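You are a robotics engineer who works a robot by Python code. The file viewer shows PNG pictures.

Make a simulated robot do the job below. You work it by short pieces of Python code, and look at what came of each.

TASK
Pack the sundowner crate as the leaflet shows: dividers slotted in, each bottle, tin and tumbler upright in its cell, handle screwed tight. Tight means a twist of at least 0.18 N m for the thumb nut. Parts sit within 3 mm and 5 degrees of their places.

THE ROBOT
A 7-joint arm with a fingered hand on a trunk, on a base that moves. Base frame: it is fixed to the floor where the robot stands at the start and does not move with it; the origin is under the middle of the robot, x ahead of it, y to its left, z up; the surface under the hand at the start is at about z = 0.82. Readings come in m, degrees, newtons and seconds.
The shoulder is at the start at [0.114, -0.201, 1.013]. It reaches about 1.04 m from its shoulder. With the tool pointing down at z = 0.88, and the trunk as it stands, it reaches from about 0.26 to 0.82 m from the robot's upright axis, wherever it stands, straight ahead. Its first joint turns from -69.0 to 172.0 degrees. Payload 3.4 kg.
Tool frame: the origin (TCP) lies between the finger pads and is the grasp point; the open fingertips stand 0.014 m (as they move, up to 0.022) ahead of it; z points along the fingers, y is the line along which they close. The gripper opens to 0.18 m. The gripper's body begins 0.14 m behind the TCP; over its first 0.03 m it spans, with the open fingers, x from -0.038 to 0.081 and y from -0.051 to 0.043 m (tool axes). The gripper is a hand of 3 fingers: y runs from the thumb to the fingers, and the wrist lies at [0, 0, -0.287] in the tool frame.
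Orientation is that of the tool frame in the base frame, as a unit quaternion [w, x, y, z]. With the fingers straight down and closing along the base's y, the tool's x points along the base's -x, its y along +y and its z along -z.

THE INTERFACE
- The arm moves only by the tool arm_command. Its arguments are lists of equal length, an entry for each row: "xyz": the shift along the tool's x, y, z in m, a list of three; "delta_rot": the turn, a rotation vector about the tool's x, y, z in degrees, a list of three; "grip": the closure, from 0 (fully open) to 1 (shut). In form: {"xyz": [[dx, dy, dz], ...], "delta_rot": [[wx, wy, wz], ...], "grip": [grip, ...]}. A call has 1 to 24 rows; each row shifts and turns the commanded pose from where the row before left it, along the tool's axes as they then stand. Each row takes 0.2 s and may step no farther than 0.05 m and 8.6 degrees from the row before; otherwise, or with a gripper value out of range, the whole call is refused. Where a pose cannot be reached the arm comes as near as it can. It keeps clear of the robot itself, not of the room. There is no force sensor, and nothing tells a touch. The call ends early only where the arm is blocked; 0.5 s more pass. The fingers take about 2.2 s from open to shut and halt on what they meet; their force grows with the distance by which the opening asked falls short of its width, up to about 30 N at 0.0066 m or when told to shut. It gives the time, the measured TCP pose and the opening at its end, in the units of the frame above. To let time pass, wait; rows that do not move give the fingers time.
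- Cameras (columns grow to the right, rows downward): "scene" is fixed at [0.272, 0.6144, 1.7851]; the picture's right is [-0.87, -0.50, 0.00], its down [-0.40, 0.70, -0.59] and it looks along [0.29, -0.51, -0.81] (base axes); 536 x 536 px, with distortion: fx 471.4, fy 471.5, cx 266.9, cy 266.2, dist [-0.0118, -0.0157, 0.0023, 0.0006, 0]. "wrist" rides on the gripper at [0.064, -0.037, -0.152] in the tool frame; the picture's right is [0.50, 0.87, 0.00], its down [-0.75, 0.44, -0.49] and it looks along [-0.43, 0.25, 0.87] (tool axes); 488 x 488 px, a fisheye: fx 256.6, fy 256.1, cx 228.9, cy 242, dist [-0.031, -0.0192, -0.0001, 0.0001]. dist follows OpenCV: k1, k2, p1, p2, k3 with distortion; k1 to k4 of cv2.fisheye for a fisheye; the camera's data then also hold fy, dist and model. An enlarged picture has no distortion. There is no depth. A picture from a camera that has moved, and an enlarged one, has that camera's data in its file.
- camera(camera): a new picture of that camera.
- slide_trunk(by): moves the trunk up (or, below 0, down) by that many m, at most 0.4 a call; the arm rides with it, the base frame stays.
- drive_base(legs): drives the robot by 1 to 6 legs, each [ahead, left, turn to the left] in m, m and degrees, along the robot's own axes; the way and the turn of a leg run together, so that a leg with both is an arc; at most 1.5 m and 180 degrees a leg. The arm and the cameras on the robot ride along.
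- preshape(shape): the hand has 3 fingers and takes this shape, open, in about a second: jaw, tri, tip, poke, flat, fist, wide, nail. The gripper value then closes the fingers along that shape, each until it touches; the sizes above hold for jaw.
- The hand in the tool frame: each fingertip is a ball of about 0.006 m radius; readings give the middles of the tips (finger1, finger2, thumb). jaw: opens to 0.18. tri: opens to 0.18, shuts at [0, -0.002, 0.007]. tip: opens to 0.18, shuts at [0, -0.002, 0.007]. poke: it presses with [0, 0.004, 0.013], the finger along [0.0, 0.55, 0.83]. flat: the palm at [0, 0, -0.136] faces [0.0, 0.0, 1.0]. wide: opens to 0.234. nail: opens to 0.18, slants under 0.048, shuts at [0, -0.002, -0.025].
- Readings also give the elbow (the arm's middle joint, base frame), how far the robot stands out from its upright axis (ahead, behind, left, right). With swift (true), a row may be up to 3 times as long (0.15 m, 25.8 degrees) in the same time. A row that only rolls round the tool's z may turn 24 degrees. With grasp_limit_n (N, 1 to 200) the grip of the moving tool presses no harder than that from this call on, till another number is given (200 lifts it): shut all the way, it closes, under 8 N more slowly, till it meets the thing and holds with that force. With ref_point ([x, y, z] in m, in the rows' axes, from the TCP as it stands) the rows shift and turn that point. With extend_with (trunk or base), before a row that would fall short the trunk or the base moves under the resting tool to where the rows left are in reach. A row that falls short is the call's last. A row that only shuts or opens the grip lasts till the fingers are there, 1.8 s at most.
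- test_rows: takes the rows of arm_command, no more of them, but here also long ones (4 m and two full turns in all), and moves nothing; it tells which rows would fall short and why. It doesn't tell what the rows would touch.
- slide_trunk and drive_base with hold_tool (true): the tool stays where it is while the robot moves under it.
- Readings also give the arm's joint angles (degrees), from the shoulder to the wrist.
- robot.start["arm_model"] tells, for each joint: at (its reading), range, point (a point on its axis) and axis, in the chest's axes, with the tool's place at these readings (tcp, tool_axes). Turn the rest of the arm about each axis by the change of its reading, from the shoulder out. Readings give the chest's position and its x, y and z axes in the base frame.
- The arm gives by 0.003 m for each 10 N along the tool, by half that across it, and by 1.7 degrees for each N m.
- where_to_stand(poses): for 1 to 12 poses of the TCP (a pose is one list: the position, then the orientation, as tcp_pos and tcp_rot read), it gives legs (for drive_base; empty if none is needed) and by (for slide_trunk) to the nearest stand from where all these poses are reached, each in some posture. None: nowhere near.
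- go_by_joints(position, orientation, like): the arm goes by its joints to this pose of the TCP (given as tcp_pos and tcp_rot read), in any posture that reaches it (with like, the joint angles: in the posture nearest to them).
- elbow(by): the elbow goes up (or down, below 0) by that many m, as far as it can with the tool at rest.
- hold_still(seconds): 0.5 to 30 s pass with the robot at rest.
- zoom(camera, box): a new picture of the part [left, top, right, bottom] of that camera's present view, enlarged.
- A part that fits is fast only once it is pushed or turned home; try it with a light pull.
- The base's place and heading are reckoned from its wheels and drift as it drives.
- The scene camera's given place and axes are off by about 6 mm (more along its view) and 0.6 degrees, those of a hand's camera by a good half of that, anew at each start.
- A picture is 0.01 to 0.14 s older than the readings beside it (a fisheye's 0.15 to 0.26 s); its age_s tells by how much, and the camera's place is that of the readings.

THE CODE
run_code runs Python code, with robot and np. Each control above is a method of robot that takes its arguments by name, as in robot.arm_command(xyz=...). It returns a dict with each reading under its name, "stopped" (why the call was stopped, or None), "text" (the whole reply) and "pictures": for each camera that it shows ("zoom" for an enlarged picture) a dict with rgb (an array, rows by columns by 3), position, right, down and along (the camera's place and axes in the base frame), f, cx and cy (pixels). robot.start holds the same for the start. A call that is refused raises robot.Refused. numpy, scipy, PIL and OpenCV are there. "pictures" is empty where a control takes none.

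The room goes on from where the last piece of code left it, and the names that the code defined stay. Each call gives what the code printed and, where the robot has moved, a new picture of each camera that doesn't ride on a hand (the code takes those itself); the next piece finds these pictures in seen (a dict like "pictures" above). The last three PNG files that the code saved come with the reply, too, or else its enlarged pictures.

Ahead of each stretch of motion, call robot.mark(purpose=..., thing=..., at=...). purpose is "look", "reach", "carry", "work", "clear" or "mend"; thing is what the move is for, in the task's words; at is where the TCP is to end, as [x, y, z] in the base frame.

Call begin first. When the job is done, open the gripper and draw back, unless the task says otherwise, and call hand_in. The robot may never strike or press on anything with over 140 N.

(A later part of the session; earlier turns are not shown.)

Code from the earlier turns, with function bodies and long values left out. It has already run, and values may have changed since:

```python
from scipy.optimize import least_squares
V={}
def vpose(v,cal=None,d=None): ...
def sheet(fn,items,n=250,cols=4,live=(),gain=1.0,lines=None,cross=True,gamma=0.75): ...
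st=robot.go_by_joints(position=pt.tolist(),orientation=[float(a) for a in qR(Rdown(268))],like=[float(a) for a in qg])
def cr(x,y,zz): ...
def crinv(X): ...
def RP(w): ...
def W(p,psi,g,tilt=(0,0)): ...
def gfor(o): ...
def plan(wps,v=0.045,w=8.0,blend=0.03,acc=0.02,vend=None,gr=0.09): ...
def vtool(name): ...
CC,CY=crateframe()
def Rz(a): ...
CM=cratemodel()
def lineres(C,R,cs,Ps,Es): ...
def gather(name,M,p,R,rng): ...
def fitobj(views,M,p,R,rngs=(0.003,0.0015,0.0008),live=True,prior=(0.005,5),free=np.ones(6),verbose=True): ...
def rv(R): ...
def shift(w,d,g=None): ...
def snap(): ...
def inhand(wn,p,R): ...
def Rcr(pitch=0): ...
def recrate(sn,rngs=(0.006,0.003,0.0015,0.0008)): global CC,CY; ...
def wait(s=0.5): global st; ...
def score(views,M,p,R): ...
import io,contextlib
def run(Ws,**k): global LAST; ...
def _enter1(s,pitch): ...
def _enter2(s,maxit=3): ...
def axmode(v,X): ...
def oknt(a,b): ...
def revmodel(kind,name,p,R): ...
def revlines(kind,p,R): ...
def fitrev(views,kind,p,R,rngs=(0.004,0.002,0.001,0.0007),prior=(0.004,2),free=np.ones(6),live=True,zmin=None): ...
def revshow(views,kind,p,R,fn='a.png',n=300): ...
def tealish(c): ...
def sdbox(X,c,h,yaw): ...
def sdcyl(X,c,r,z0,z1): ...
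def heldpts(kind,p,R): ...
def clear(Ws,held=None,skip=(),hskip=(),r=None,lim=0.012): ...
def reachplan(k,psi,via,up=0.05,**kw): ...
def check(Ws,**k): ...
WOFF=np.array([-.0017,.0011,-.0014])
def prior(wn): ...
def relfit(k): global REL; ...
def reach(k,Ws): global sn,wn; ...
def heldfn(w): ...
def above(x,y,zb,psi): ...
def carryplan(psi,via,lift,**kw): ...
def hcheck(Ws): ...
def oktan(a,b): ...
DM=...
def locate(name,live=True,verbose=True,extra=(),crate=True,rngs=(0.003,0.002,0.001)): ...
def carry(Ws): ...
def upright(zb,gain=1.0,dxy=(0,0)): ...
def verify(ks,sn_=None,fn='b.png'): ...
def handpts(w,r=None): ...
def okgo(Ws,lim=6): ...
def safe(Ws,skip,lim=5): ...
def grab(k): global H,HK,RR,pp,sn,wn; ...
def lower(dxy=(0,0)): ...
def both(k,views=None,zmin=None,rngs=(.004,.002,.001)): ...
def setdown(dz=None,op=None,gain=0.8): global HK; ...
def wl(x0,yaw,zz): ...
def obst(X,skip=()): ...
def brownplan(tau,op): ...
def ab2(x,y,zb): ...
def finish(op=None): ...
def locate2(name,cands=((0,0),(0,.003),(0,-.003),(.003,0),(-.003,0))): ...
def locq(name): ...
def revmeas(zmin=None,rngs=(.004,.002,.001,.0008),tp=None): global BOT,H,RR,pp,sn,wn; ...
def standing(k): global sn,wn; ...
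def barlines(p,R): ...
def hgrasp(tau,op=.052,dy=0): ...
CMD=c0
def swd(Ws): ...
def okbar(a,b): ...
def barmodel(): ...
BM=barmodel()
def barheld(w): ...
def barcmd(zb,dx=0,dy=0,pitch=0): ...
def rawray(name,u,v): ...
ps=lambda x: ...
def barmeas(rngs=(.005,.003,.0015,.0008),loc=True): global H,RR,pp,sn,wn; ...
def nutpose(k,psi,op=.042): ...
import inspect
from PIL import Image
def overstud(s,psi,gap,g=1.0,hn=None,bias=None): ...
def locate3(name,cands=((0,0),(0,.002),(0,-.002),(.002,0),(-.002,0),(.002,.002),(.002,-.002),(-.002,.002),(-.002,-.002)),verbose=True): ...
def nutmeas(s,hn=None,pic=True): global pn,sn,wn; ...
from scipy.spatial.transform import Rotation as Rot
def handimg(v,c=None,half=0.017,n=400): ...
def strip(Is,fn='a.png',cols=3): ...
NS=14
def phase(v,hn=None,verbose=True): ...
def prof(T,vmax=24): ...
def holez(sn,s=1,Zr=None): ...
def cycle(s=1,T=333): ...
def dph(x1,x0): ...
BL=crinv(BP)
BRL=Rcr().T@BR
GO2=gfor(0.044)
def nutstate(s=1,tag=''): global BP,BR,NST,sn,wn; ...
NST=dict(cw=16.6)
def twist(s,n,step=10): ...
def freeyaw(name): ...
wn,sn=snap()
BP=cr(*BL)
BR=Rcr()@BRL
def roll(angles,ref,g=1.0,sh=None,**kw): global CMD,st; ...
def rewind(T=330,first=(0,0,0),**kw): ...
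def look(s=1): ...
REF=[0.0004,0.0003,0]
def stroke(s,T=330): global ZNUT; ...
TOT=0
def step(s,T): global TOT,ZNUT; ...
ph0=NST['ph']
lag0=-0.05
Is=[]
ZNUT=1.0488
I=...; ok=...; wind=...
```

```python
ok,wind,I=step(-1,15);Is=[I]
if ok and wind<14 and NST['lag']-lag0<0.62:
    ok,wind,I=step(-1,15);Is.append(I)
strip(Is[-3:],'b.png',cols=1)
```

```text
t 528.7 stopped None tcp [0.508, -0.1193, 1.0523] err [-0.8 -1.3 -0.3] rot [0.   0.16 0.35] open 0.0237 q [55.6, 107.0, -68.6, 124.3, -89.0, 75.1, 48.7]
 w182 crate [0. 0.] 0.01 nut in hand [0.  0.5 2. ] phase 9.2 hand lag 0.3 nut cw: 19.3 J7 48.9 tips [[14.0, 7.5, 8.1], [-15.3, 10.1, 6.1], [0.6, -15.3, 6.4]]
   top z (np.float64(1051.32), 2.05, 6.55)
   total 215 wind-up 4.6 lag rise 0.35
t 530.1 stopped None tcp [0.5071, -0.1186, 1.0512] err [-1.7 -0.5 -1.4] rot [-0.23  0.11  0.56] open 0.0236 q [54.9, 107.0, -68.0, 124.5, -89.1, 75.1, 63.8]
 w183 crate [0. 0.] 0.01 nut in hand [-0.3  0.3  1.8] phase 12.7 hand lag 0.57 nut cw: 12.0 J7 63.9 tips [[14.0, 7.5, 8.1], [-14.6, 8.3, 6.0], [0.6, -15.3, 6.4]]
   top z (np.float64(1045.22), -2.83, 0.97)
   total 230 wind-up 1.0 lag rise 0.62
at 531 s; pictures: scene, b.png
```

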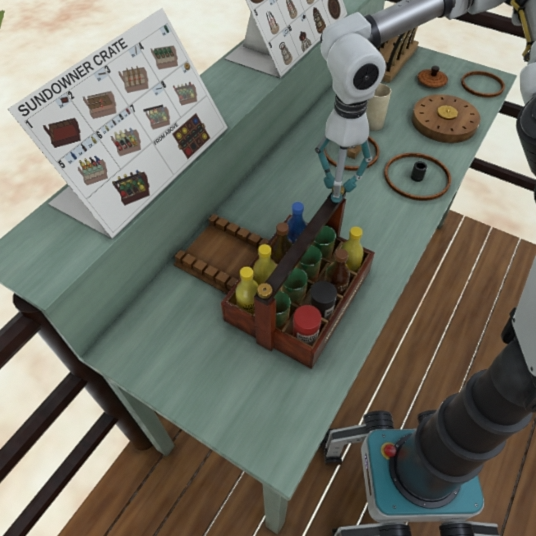

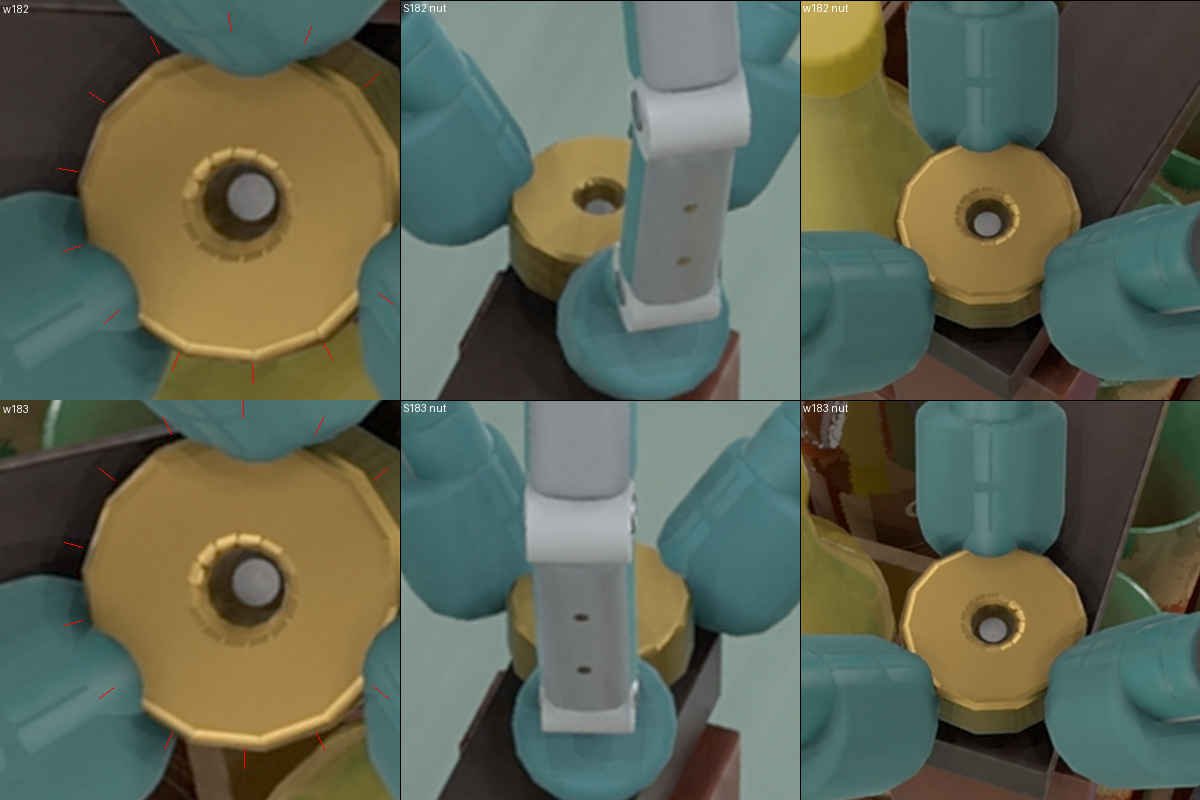

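```python
CAND=tuple((a/1000,b/1000) for a in (0,-2,2,-4,4) for b in (0,-2,2,-4,4))
for n_,c in (('w179',140),('w180',180),('w181',200),('w182',215),('w183',230)):
    locate3(n_,cands=CAND,verbose=2);print('   lag',round(freeyaw(n_)-(304-c),2), 'nut in hand',(1000*inhand(n_,cr(0,-.1543,1.0487),np.eye(3))[0]).round(1))
locate3.__defaults__=(CAND,True)
ok,wind,I=step(-1,15);print('free lag',round(freeyaw(wn)-CMD[3],2))
```

```text
w179 score 31 [ 0.02 -0.07 -0.47] [ 2.8  2.4 -2.4]
w179 score 30 [-0.01  0.    0.12] [-5.4  4.6 -0.6]
   lag 0.45 nut in hand [-5.1  2.9  0.9]
w180 score 115 [-0.02 -0.07 -0.05] [-4.   2.7 -1.1]
w180 score 114 [-0.01 -0.07 -0.04] [-4.   2.8 -1.1]
   lag -0.03 nut in hand [-0.1  0.8  2.3]
w181 score 86 [-0.   -0.06  0.  ] [-3.4  3.2 -0.1]
w181 score 85 [ 0.08 -0.    0.03] [-3.4  3.9  0.3]
   lag 0.44 nut in hand [-0.4  0.7  2.1]
w182 score 78 [0.02 0.01 0.04] [-2.1 -1.5 -0.8]
w182 score 78 [-0.28 -0.18 -0.02] [-1.8  3.9 -1.7]
   lag 0.32 nut in hand [-3.5  0.6  2. ]
w183 score 107 [-0.1   0.05 -0.1 ] [-2.2 -2.2 -2.1]
w183 score 100 [-0.21  0.07 -0.09] [-1.9 -2.5 -2.3]
   lag 0.6 nut in hand [-4.1  1.6  1.8]
t 531.5 stopped None tcp [0.507, -0.1188, 1.0512] err [-1.9 -0.6 -1.4] rot [-0.37  0.19  0.23] open 0.0237 q [54.2, 107.0, -67.5, 124.5, -89.1, 74.9, 79.1]
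 w184 crate [-0. -0.] -0.03 nut in hand [0.  0.5 1.7] phase 5.1 hand lag 0.36 nut cw: 19.5 J7 79.1 tips [[14.4, 7.3, 6.5], [-14.4, 9.7, 6.3], [0.6, -15.3, 6.4]]
   top z (np.float64(1049.34), -0.05, 3.76)
   total 245 wind-up 8.6 lag rise 0.41
free lag 0.36
at 532 s; pictures: scene, b.png
```

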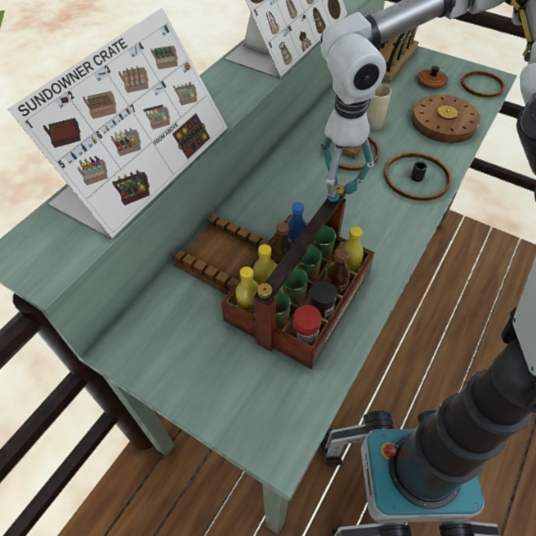

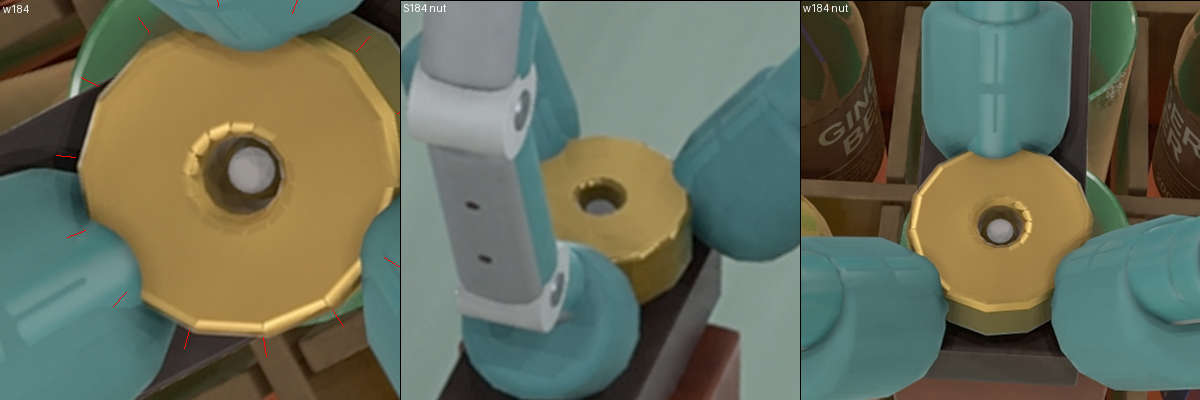

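```python
Is=[]
for i in range(2):
    ok,wind,I=step(-1,15);Is.append(I)
    if not ok or wind>14 or NST['lag']>0.75:break
strip(Is,'b.png',cols=1)
```

```text
t 532.9 stopped None tcp [0.507, -0.1191, 1.0534] err [-1.9 -0.8  0.8] rot [-0.11 -0.04  0.67] open 0.0236 q [54.1, 107.5, -66.9, 124.7, -88.6, 74.9, 93.6]
 w185 crate [0. 0.] 0.0 nut in hand [-0.3  0.4  2.4] phase 1.2 hand lag 0.56 nut cw: 4.6 J7 93.7 tips [[14.0, 6.1, 7.2], [-14.4, 9.7, 6.3], [0.6, -15.3, 6.4]]
   top z (np.float64(1048.78), 0.05, 3.48)
   total 260 wind-up 12.6 lag rise 0.61
t 534.3 stopped None tcp [0.5074, -0.1176, 1.0544] err [-1.5  0.9  1.8] rot [-0.28 -0.31  0.55] open 0.0199 q [53.4, 107.3, -66.1, 124.7, -88.8, 74.8, 109.0]
 w186 crate [-0.4  0.3] -0.15 nut in hand [6.1 4.8 4.4] phase 12.3 hand lag -0.1 nut cw: 5.6 J7 109.3 tips [[-13.4, 2.8, 1.3], [-5.0, -11.5, 2.6], [-0.1, -16.2, 6.5]]
   top z (np.float64(1053.2), -1.53, 0.97)
   total 275 wind-up 1.4 lag rise -0.05
at 535 s; pictures: scene, b.png
```

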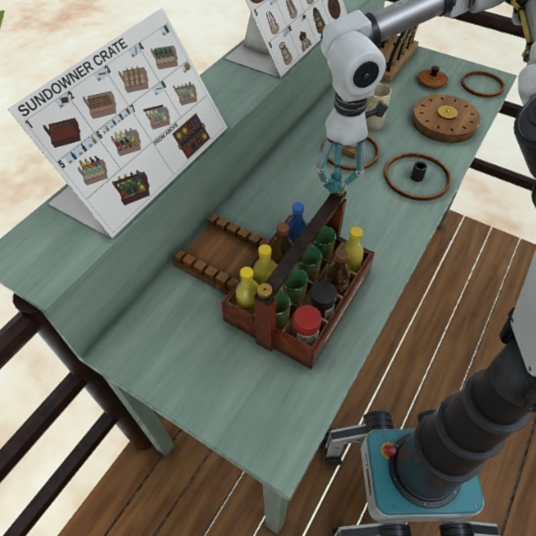

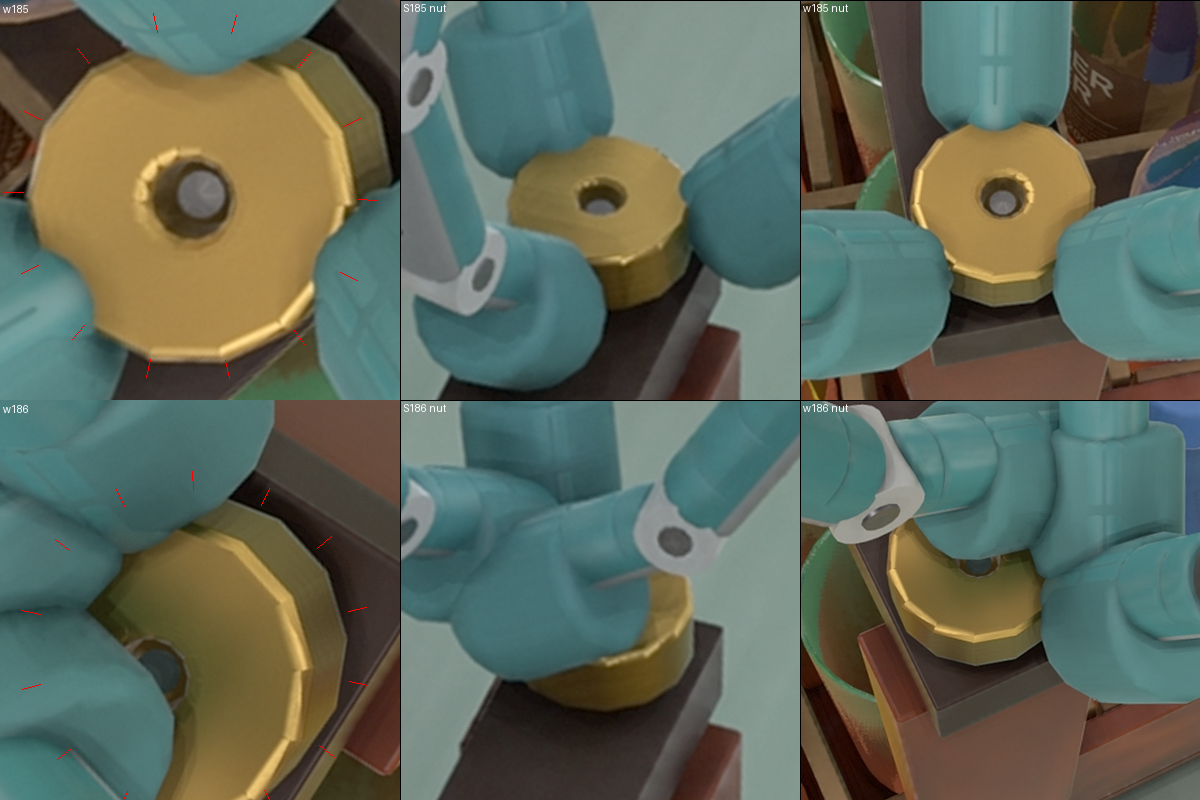

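```python
robot.mark(purpose='mend',thing='right thumb nut',at=list(map(float,cr(0,-.1543,1.0495))))
w=shift(CMD,[0,0,0.003],g=GO2)
run([w,w.copy(),w.copy()])
I=look(-1);print('free lag',round(freeyaw(wn)-CMD[3],2),vtool(wn)[0],CMD)
```

```text
t 536.1 rows 3 tcp [0.5065, -0.1191, 1.0555] err [-2.4 -0.6 -0.1] [-0.03  0.11  0.07] open 0.0441 q [53.5, 107.8, -66.2, 124.4, -87.9, 74.7, 108.6]
 w187 crate [ 0. -0.] -0.02 nut in hand [2.3 0.5 5.1] phase 21.8 hand lag -0.03 nut cw: 15.0 J7 108.6 tips [[24.1, 14.1, 7.7], [-25.4, 14.4, 6.9], [-0.2, -26.9, 6.9]]
   top z (np.float64(1049.25), 0.11, 3.64)
free lag -0.05 [ 0.5062 -0.115   1.0536] [ 0.5089 -0.1185  1.0556 29.      0.      0.      0.7556]
at 537 s; pictures: scene, b.png
```

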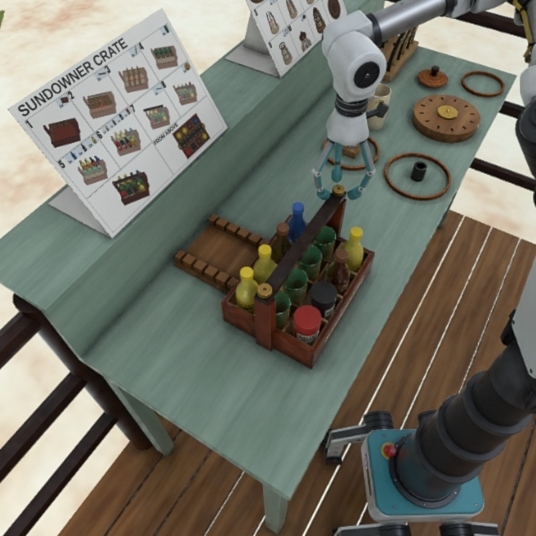

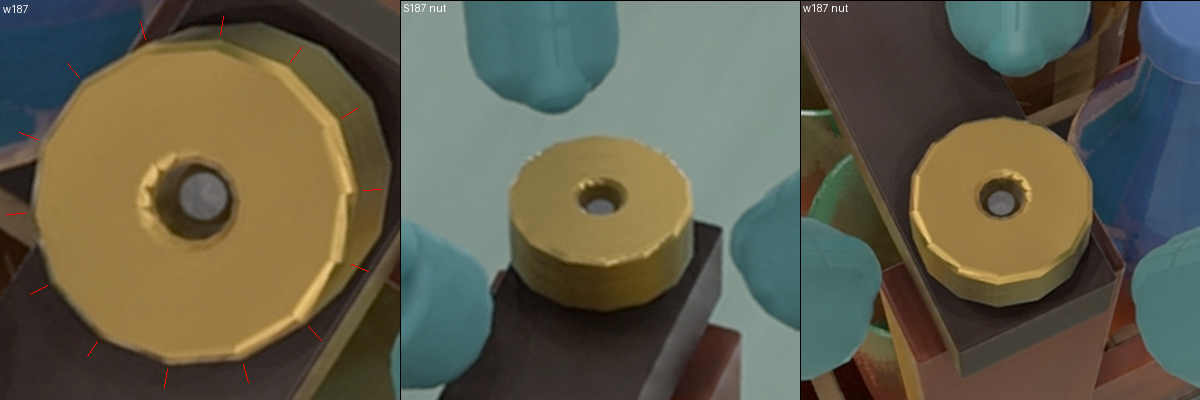

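```python
d=RP(CMD)@np.array([0.0018,0.0002,0.0046])
w1=shift(CMD,d*0.6,g=gfor(0.040));w2=shift(CMD,d,g=gfor(0.036));w3=w2.copy();w3[6]=1.0
run([w1,w2,w3],grasp_limit_n=25)
Is=[look(-1)];print('free lag',round(freeyaw(wn)-CMD[3],2));ph0=NST['ph'];lag0=NST['lag'];TOT=0
strip(Is,'b.png',cols=1)
```

```text
t 538.3 rows 3 tcp [0.5048, -0.1183, 1.0513] err [-2.5  0.9  0.3] [0.08 0.14 0.07] open 0.0288 q [53.2, 107.9, -66.8, 124.6, -88.1, 73.9, 108.6]
 w188 crate [ 0. -0.] -0.01 nut in hand [-2.1  1.9  1.2] phase 5.9 hand lag 0.03 nut cw: 24.7 J7 108.6 tips [[13.0, 9.2, 6.0], [-13.8, 9.0, 5.7], [-0.7, -15.8, 5.4]]
   top z (np.float64(1048.9), 0.09, 3.3)
free lag 0.03
at 539 s; pictures: scene, b.png
```

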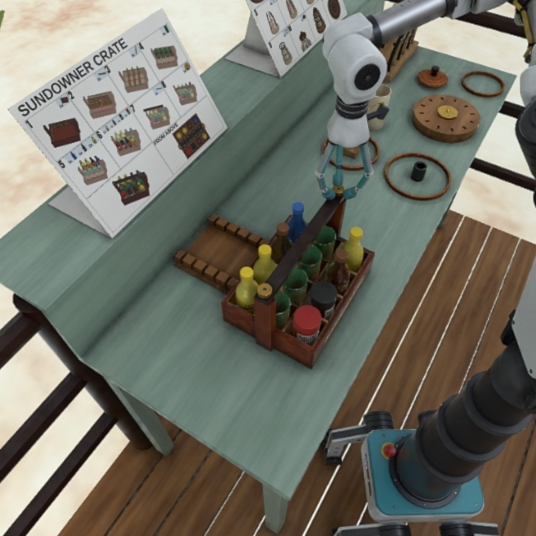

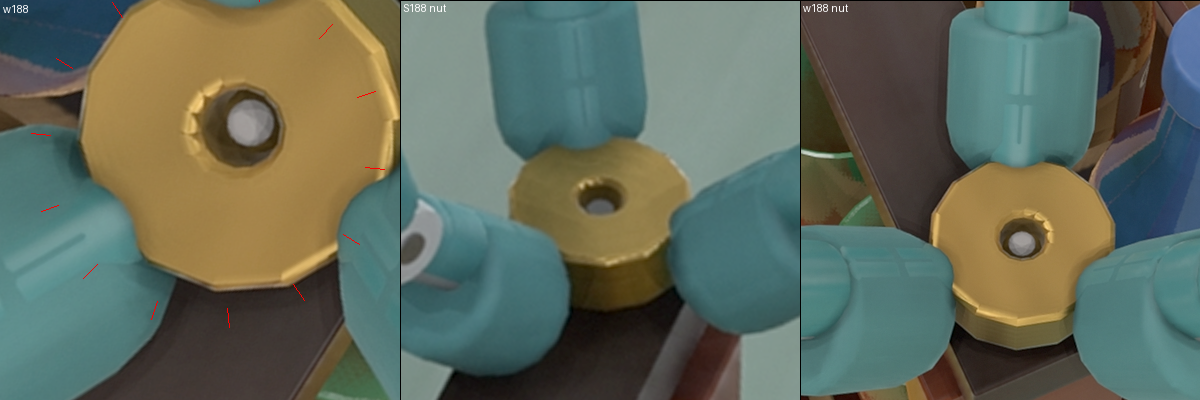

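```python
def anchor(name,s,h0=0.001):
    v=V[name];prior(name);x,I=phase(name,np.array([0.0002,0.0004,h0]),verbose=False)
    hn=np.array([0.0002+x[0]/1000,0.0004+x[1]/1000,h0]);p,R=vtool(name);dd=cr(0,s*.1543,ZNUT)-(p+R@hn)
    v['d']=np.r_[0,0,0,v['R'].T@(WOFF+[dd[0],dd[1],0])];d0=v['d'].copy()
    objs=[(CM,CC,Rz(CY)),(DM,CC,Rcr()),(BM,BP,BR)]
    for rng in (0.0015,0.001,0.0008):
        G=[]
        for M,p,R in objs:
            cs,Ps,Es=gather(name,M,p,R,rng);G.append((cs,p+Ps@R.T,Es@R.T))
        cs,Ps,Es=[np.concatenate(a) for a in zip(*G)]
        f=lambda d:np.r_[lineres(*vpose(v,None,d),cs,Ps,Es)/0.0004,(v['R']@d[:3])/np.radians([0.15,0.15,1.0]),(v['R']@(d[3:]-d0[3:]))/[0.0005,0.0005,0.002]]
        v['d']=least_squares(f,v['d'],loss='soft_l1',x_scale=0.001).x
    R=vtool(name)[1];psi=np.degrees(np.arctan2(-R[1,0],-R[0,0]))
    h=inhand(name,cr(0,s*.1543,ZNUT),np.eye(3))[0]
    print(name,'n',len(cs),'score',score([name],CM+DM,CC,Rcr())+score([name],BM,BP,BR),'d',(1000*v['R']@v['d'][3:]).round(1),'nut fit',(1000*hn).round(1),'r',x[2].round(2),'by crate',(1000*h).round(1),'phase',x[3].round(1),'psi',psi.round(2),'nut cw',round((x[3]-(psi-CY))%(360/NS),1))
    return I,psi,x
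ZNUT=1.0488
Is=[anchor(n_,-1)[0] for n_ in ('w184','w185','w188')]
strip(Is,'b.png')
print(CMD)
```

```text
w184 n 102 score 65 d [-2.6  3.9 -2. ] nut fit [0.6 0.1 1. ] r 13.54 by crate [1.4 0.3 0.2] phase 7.4 psi 59.47 nut cw 21.6
w185 n 123 score 78 d [-3.   5.   0.1] nut fit [0.3 0.1 1. ] r 13.73 by crate [0.5 0.3 2.1] phase 1.0 psi 44.49 nut cw 4.4
w188 n 128 score 95 d [-0.3  4.2 -1.8] nut fit [ 0.8 -0.1  1. ] r 13.98 by crate [ 1.3 -0.3  0.6] phase 22.2 psi 29.02 nut cw 15.4
[ 0.5073 -0.1192  1.051  29.      0.      0.      1.    ]
at 539 s; pictures: b.png
```

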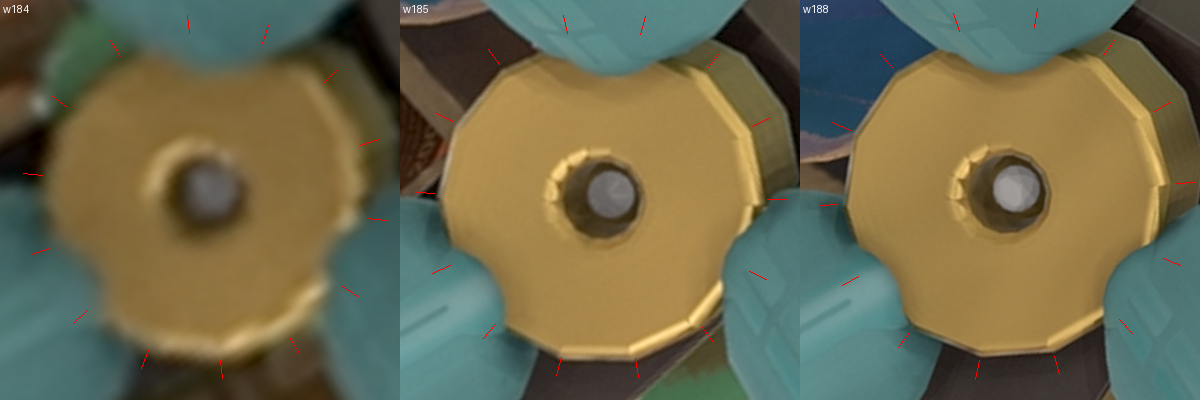

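```python
REF=[0.0006,0.0001,0]
robot.mark(purpose='work',thing='right thumb nut',at=list(map(float,cr(0,-.1543,1.0495))))
roll([4,6,5],REF)
def quick(s):
    global wn,sn
    wait();wn,sn=snap();prior(wn);c0=CC.copy()
    pt=cr(0,s*.1543,ZNUT)
    sheet('b.png',[(sn,'nut',pt,0.06,'view'),(wn,'nut',pt,0.06,'view')],n=400,cols=2,cross=False,live=[wn,sn])
    with contextlib.redirect_stdout(io.StringIO()):locate(wn,extra=[(DM,CC,Rcr()),(BM,BP,BR)],verbose=False)
    I,psi,x=anchor(wn,s);B=Image.open('b.png');strip([I,B.crop((0,0,400,400)),B.crop((400,0,800,400))],'b.png')
    R=Rot.from_quat(np.roll(st['tcp_rot'],-1)).as_matrix()
    print('   lag by camera',round((psi-CMD[3]+180)%360-180,2),'by reading',np.degrees(Rot.from_matrix(R@RP(CMD).T).as_rotvec())[2].round(2),'J7',st['joint angles'][6],'tips',st['fingertips'])
quick(-1)
```

```text
t 540.0 stopped None tcp [0.5074, -0.1169, 1.0531] err [0.1 2.4 2.1] rot [0.11 0.01 0.36] open 0.0285 q [52.6, 107.8, -66.1, 124.6, -88.2, 73.8, 123.5]
w189 n 86 score 78 d [-0.2  3.5 -0.8] nut fit [ 2.2 -0.3  1. ] r 13.52 by crate [ 3.  -0.7  1.1] phase 24.1 psi 14.33 nut cw 6.2
   lag by camera 0.33 by reading 0.36 J7 123.5 tips [[0.0158, 0.006, 0.0064], [-0.0105, 0.0112, 0.0057], [-0.0007, -0.0158, 0.0054]]
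at 540 s; pictures: scene, b.png
```

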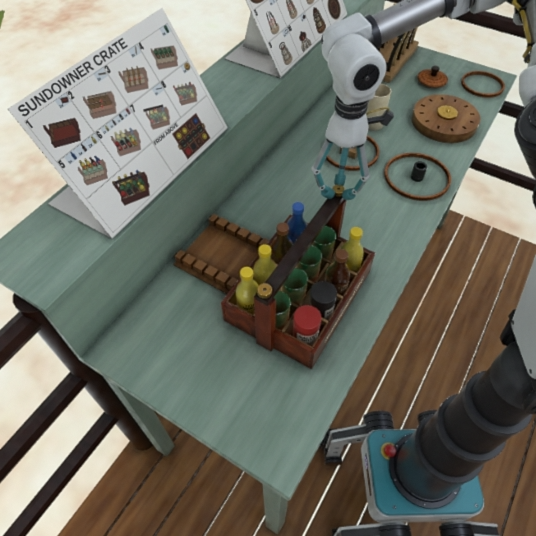

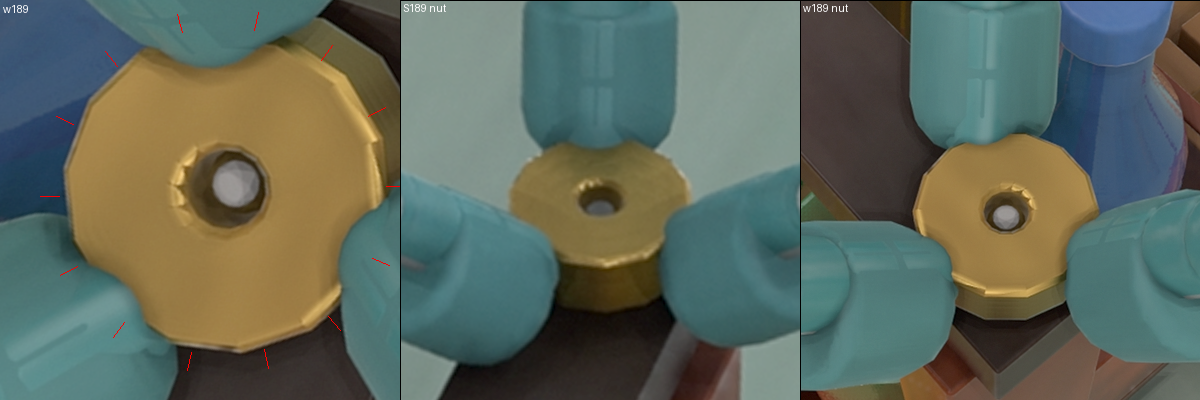

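```python
REF=[0.0012,0.0,0]
roll([2,2],REF)
quick(-1)
```

```text
t 541.3 stopped None tcp [0.5072, -0.1168, 1.0531] err [-0.1  2.6  2.1] rot [0.33 0.14 1.02] open 0.0287 q [54.9, 107.4, -68.3, 124.4, -88.6, 74.4, 126.8]
w190 n 83 score 78 d [-0.6  2.8  1. ] nut fit [ 2.4 -0.7  1. ] r 13.9 by crate [ 2.7 -0.9  1.3] phase 5.0 psi 11.01 nut cw 16.1
   lag by camera 1.01 by reading 1.02 J7 126.8 tips [[0.0138, 0.0083, 0.0059], [-0.0116, 0.0104, 0.0055], [-0.0006, -0.0176, 0.0058]]
at 542 s; pictures: scene, b.png
```

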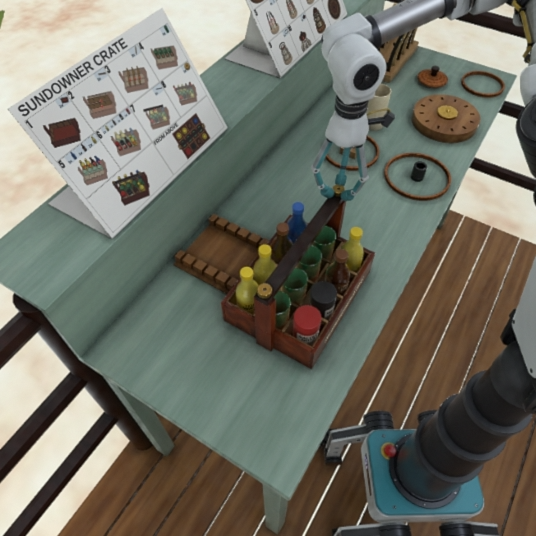

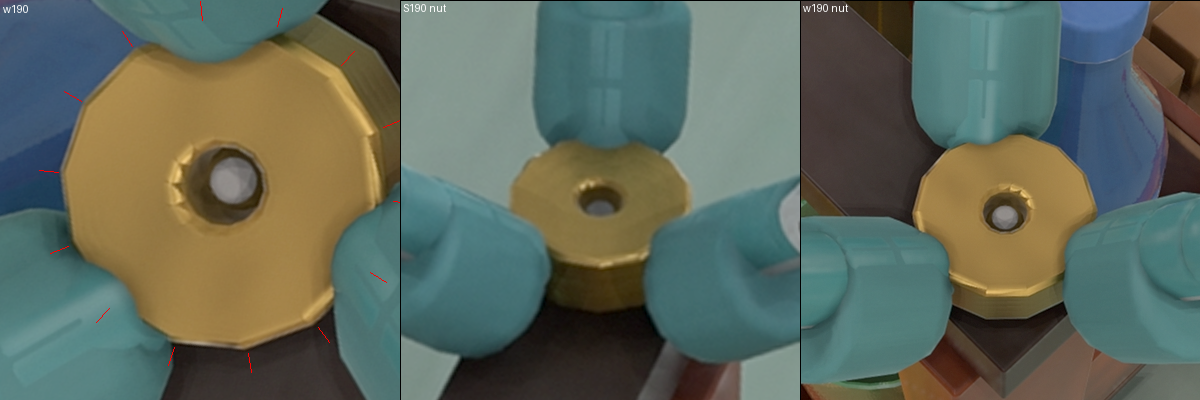

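```python
robot.mark(purpose='clear',thing='right thumb nut',at=[0.40,-0.14,1.16])
roll([0],None,g=GO2)
I=look(-1);print('free lag',round(freeyaw(wn)-CMD[3],2))
```

```text
t 543.4 stopped None tcp [0.5047, -0.1188, 1.0528] err [-2.6  0.6  1.8] rot [-0.03  0.34  0.1 ] open 0.0454 q [54.9, 107.3, -68.1, 124.5, -88.7, 74.8, 128.0]
 w191 crate [0. 0.] 0.02 nut in hand [0.5 0.4 1.6] phase 6.5 hand lag 0.11 nut cw: 18.6 J7 127.8 tips [[23.5, 14.2, 7.1], [-24.9, 14.9, 7.0], [0.4, -27.8, 7.6]]
   top z (np.float64(1048.73), 0.18, 3.36)
free lag 0.15
at 544 s; pictures: scene, b.png
```

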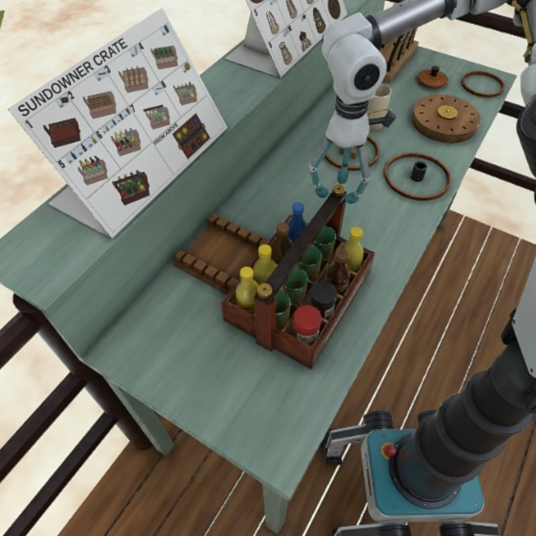

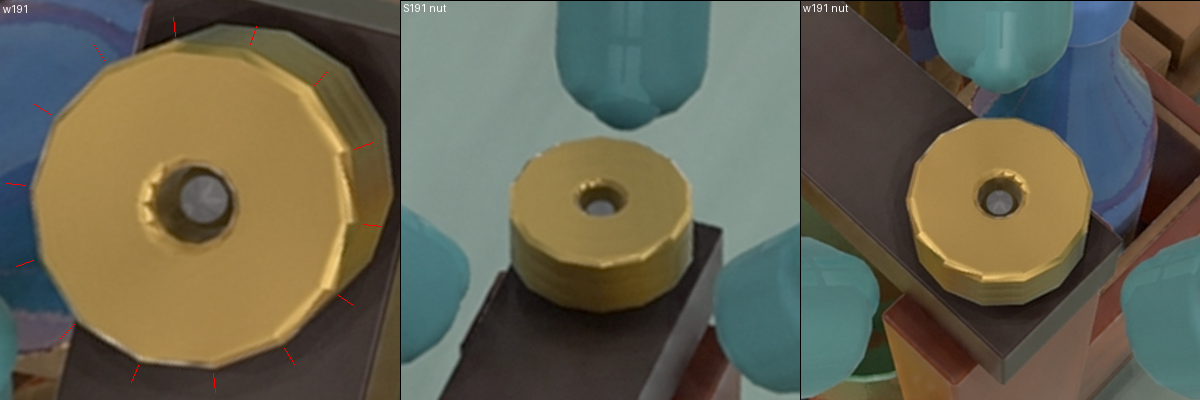

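```python
w1=shift(CMD,[0,0,0.055])
w2=W(np.array([0.44,-0.13,1.17]),10,gfor(0.09))
Ws=plan([w1,w2],blend=0.03)
print(np.round(Ws,3),swd(Ws),clear(Ws,None,['nutR']))
lat=np.linalg.norm(Ws[:,:2]-CMD[:2],axis=1)
assert all(l<0.004 or w[2]>CMD[2]+0.025 for l,w in zip(lat,Ws))
robot.mark(purpose='clear',thing='sundowner crate',at=[0.44,-0.13,1.17])
run(Ws)
wait();wn,sn=snap()
recrate(sn,(0.003,0.0015,0.0008));BP=cr(*BL);BR=Rcr()@BRL;locate3(wn)
print(CC,CY)
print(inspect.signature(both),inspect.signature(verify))
sheet('a.png',[(sn,'crate',CC+[0,0,.05],0.46,'view'),(wn,'crate',CC+[0,0,.05],0.46,'view')],n=800,cols=2,live=[wn,sn],cross=False)
```

```text
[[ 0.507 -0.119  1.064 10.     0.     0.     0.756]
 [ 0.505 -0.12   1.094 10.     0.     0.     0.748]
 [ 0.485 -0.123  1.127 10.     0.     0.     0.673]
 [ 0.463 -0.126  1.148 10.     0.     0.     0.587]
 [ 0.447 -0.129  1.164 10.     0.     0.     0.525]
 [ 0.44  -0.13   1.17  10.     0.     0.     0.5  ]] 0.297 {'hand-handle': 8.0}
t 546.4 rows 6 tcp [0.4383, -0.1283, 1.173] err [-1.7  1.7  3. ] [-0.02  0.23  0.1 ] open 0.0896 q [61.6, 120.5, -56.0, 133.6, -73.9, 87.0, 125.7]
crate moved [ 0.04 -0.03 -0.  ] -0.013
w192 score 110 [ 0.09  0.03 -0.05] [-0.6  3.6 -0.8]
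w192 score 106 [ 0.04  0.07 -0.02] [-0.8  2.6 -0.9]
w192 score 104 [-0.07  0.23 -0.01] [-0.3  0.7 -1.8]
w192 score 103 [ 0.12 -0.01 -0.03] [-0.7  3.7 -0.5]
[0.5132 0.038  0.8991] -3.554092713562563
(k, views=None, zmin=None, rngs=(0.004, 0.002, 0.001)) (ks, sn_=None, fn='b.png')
at 547 s; pictures: scene, a.png
```

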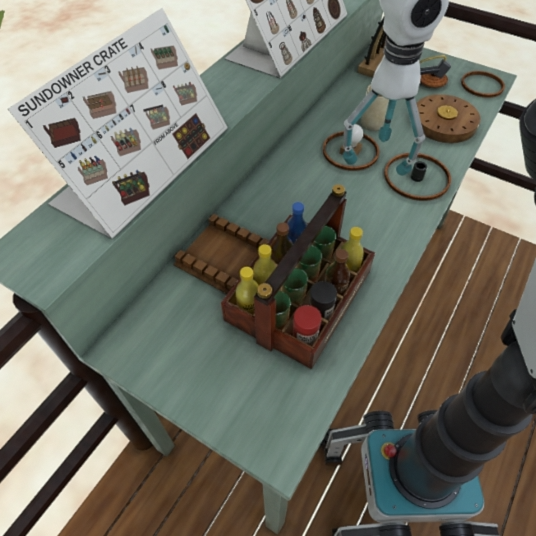

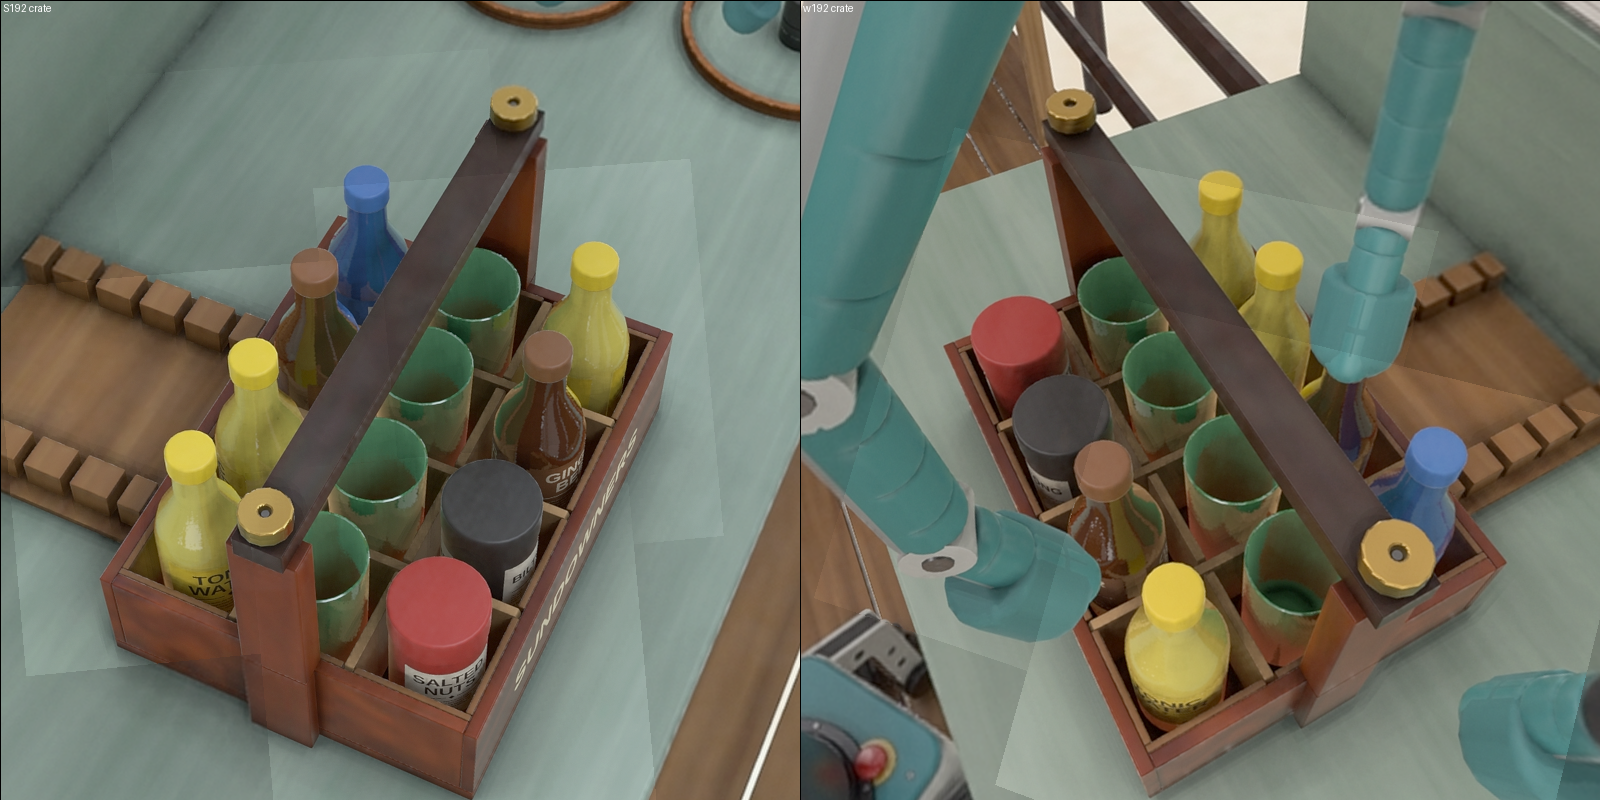

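```python
keys=['tum1','tum2','tum3','tum4','yelL','yel2','brownR','blue','red','black','brownL','yel1']
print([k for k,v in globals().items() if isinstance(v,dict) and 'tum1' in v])
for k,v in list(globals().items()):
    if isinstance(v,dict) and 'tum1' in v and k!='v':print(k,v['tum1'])
for k in keys:
    try:
        r=both(k)
    except Exception as ex:print(k,'failed',repr(ex))
```

```text
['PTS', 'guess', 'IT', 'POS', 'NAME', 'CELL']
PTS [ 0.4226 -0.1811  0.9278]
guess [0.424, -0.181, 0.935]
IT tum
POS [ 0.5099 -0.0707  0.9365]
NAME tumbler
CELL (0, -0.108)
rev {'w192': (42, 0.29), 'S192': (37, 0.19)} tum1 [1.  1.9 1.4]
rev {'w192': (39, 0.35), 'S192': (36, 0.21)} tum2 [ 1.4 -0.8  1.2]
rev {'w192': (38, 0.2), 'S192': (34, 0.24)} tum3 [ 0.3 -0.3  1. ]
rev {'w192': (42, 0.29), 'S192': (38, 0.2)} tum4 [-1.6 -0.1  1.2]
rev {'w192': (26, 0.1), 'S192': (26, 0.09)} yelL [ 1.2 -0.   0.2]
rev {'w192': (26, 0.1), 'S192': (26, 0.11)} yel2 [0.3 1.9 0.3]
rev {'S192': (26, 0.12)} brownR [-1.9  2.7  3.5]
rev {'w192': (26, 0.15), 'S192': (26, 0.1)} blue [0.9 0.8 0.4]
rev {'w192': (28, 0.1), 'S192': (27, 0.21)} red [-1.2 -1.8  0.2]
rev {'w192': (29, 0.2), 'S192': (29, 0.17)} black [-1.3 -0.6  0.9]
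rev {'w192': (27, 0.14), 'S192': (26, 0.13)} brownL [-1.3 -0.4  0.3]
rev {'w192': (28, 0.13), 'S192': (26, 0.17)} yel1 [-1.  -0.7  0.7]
at 547 s; pictures: 2968_zoom.png, 2969_zoom.png, 2970_zoom.png
```

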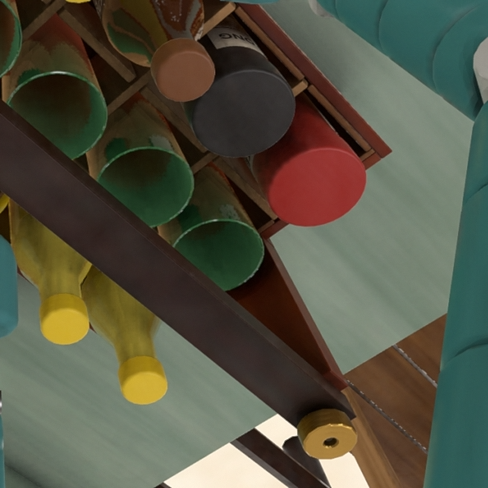

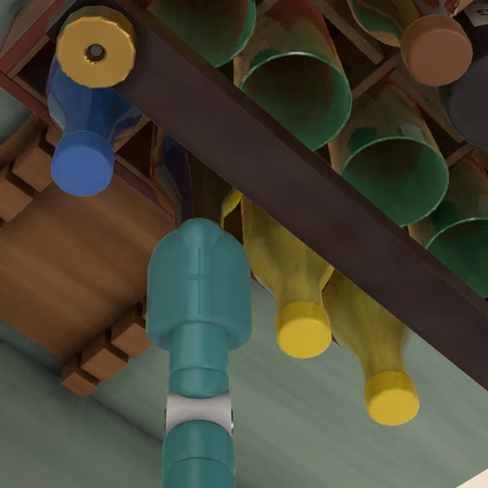

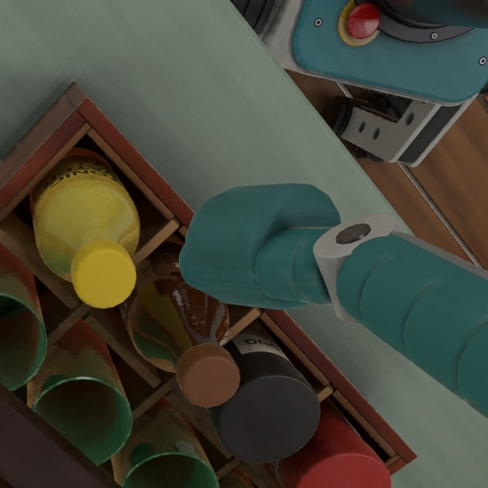

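```python
verify(['brownR','yel2','red','tum1'],sn,'b.png')
p_,R_=fitobj([wn,sn],BM,BP,BR,rngs=(.002,.0012,.0008),free=np.array([1,1,1,1,0,1]))
print('handle',(1000*crinv(p_)).round(1),rv(Rcr().T@R_))
print('nut tops',holez(sn,1),holez(sn,-1))
r=robot.zoom(camera='scene',box=[5,5,235,235])
Image.fromarray(r['pictures']['zoom']['rgb']).resize((900,900),Image.LANCZOS).save('a.png')
r=robot.zoom(camera='scene',box=[150,95,230,175])
Image.fromarray(r['pictures']['zoom']['rgb']).resize((800,800),Image.LANCZOS).save('c.png')
```

```text
rev {'S192': (26, 0.14)} brownR [-0.4 -0. ]
rev {'S192': (26, 0.11)} yel2 [0.7 1.7]
rev {'S192': (28, 0.18)} red [-1.  -1.9]
rev {'S192': (36, 0.18)} tum1 [1.6 0.8]
fit {'w192': (74, 0.12), 'S192': (70, 0.13)} sd [0.05 0.07 0.12 0.05 0.   0.02]
handle [  -0.6   -0.9 1034.1] [-0.37 -0.03 -0.04]
nut tops (np.float64(1048.7), -0.15, 3.56) (np.float64(1049.18), 0.12, 3.67)
at 547 s; pictures: b.png, a.png, c.png
```

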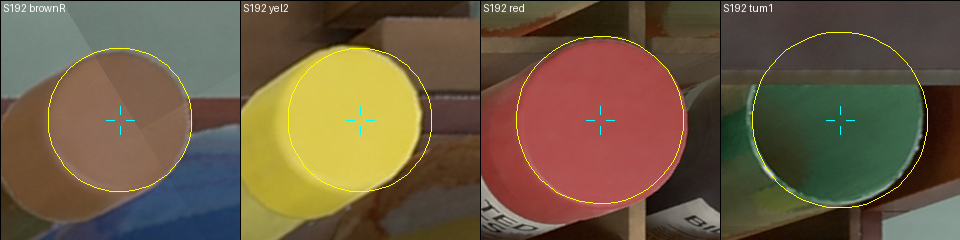

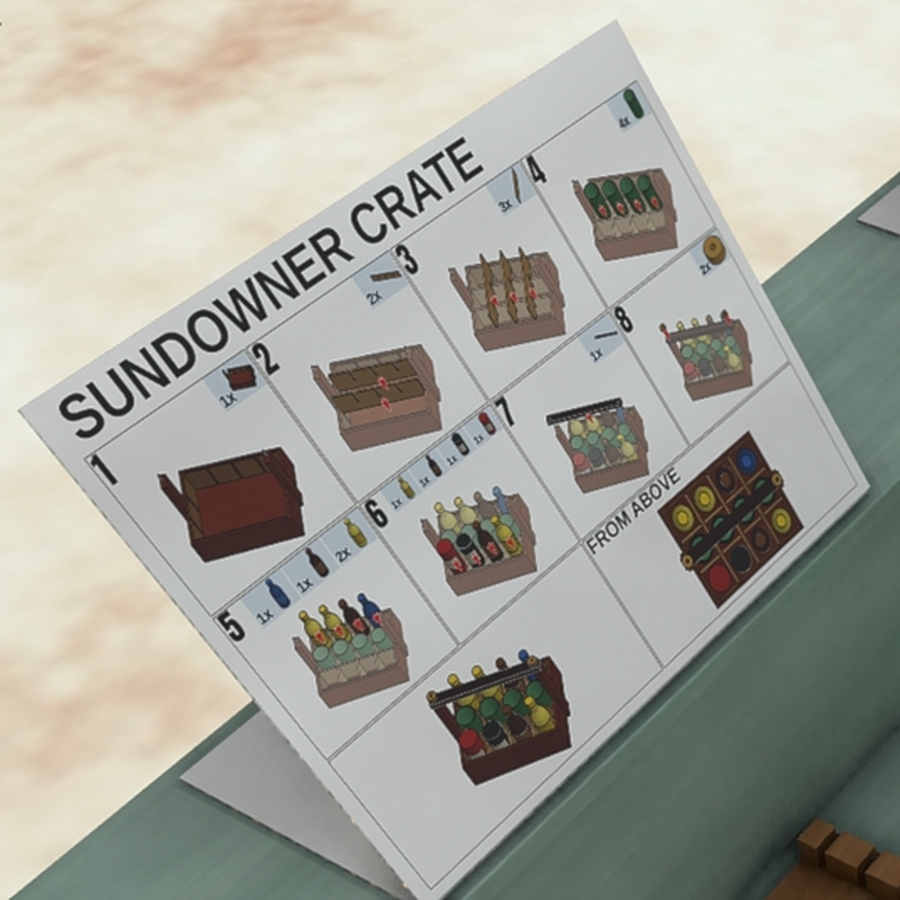

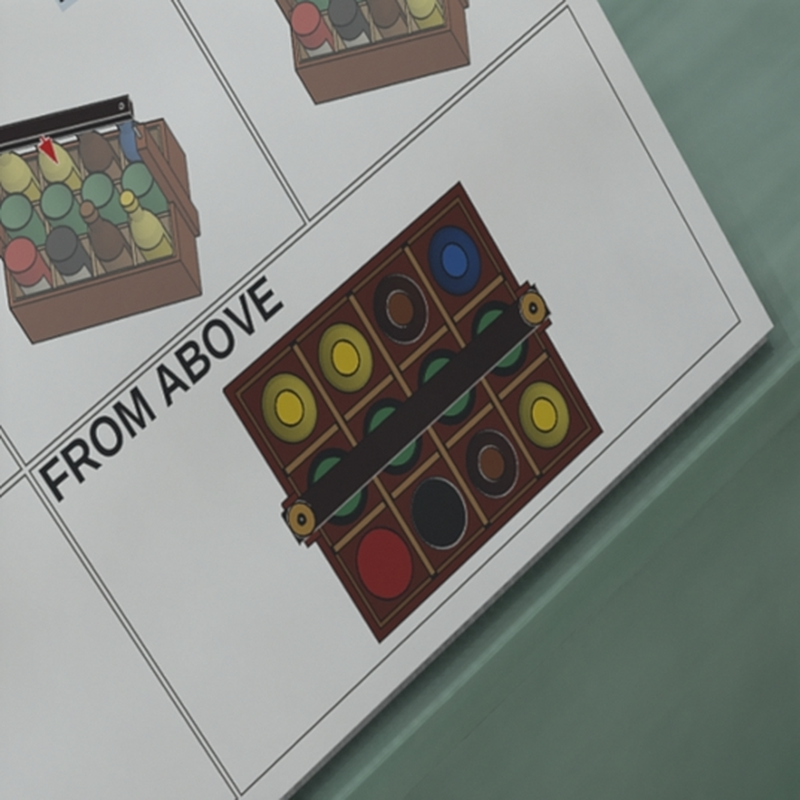

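Request:
hand_in()

```text
Handed in.
```

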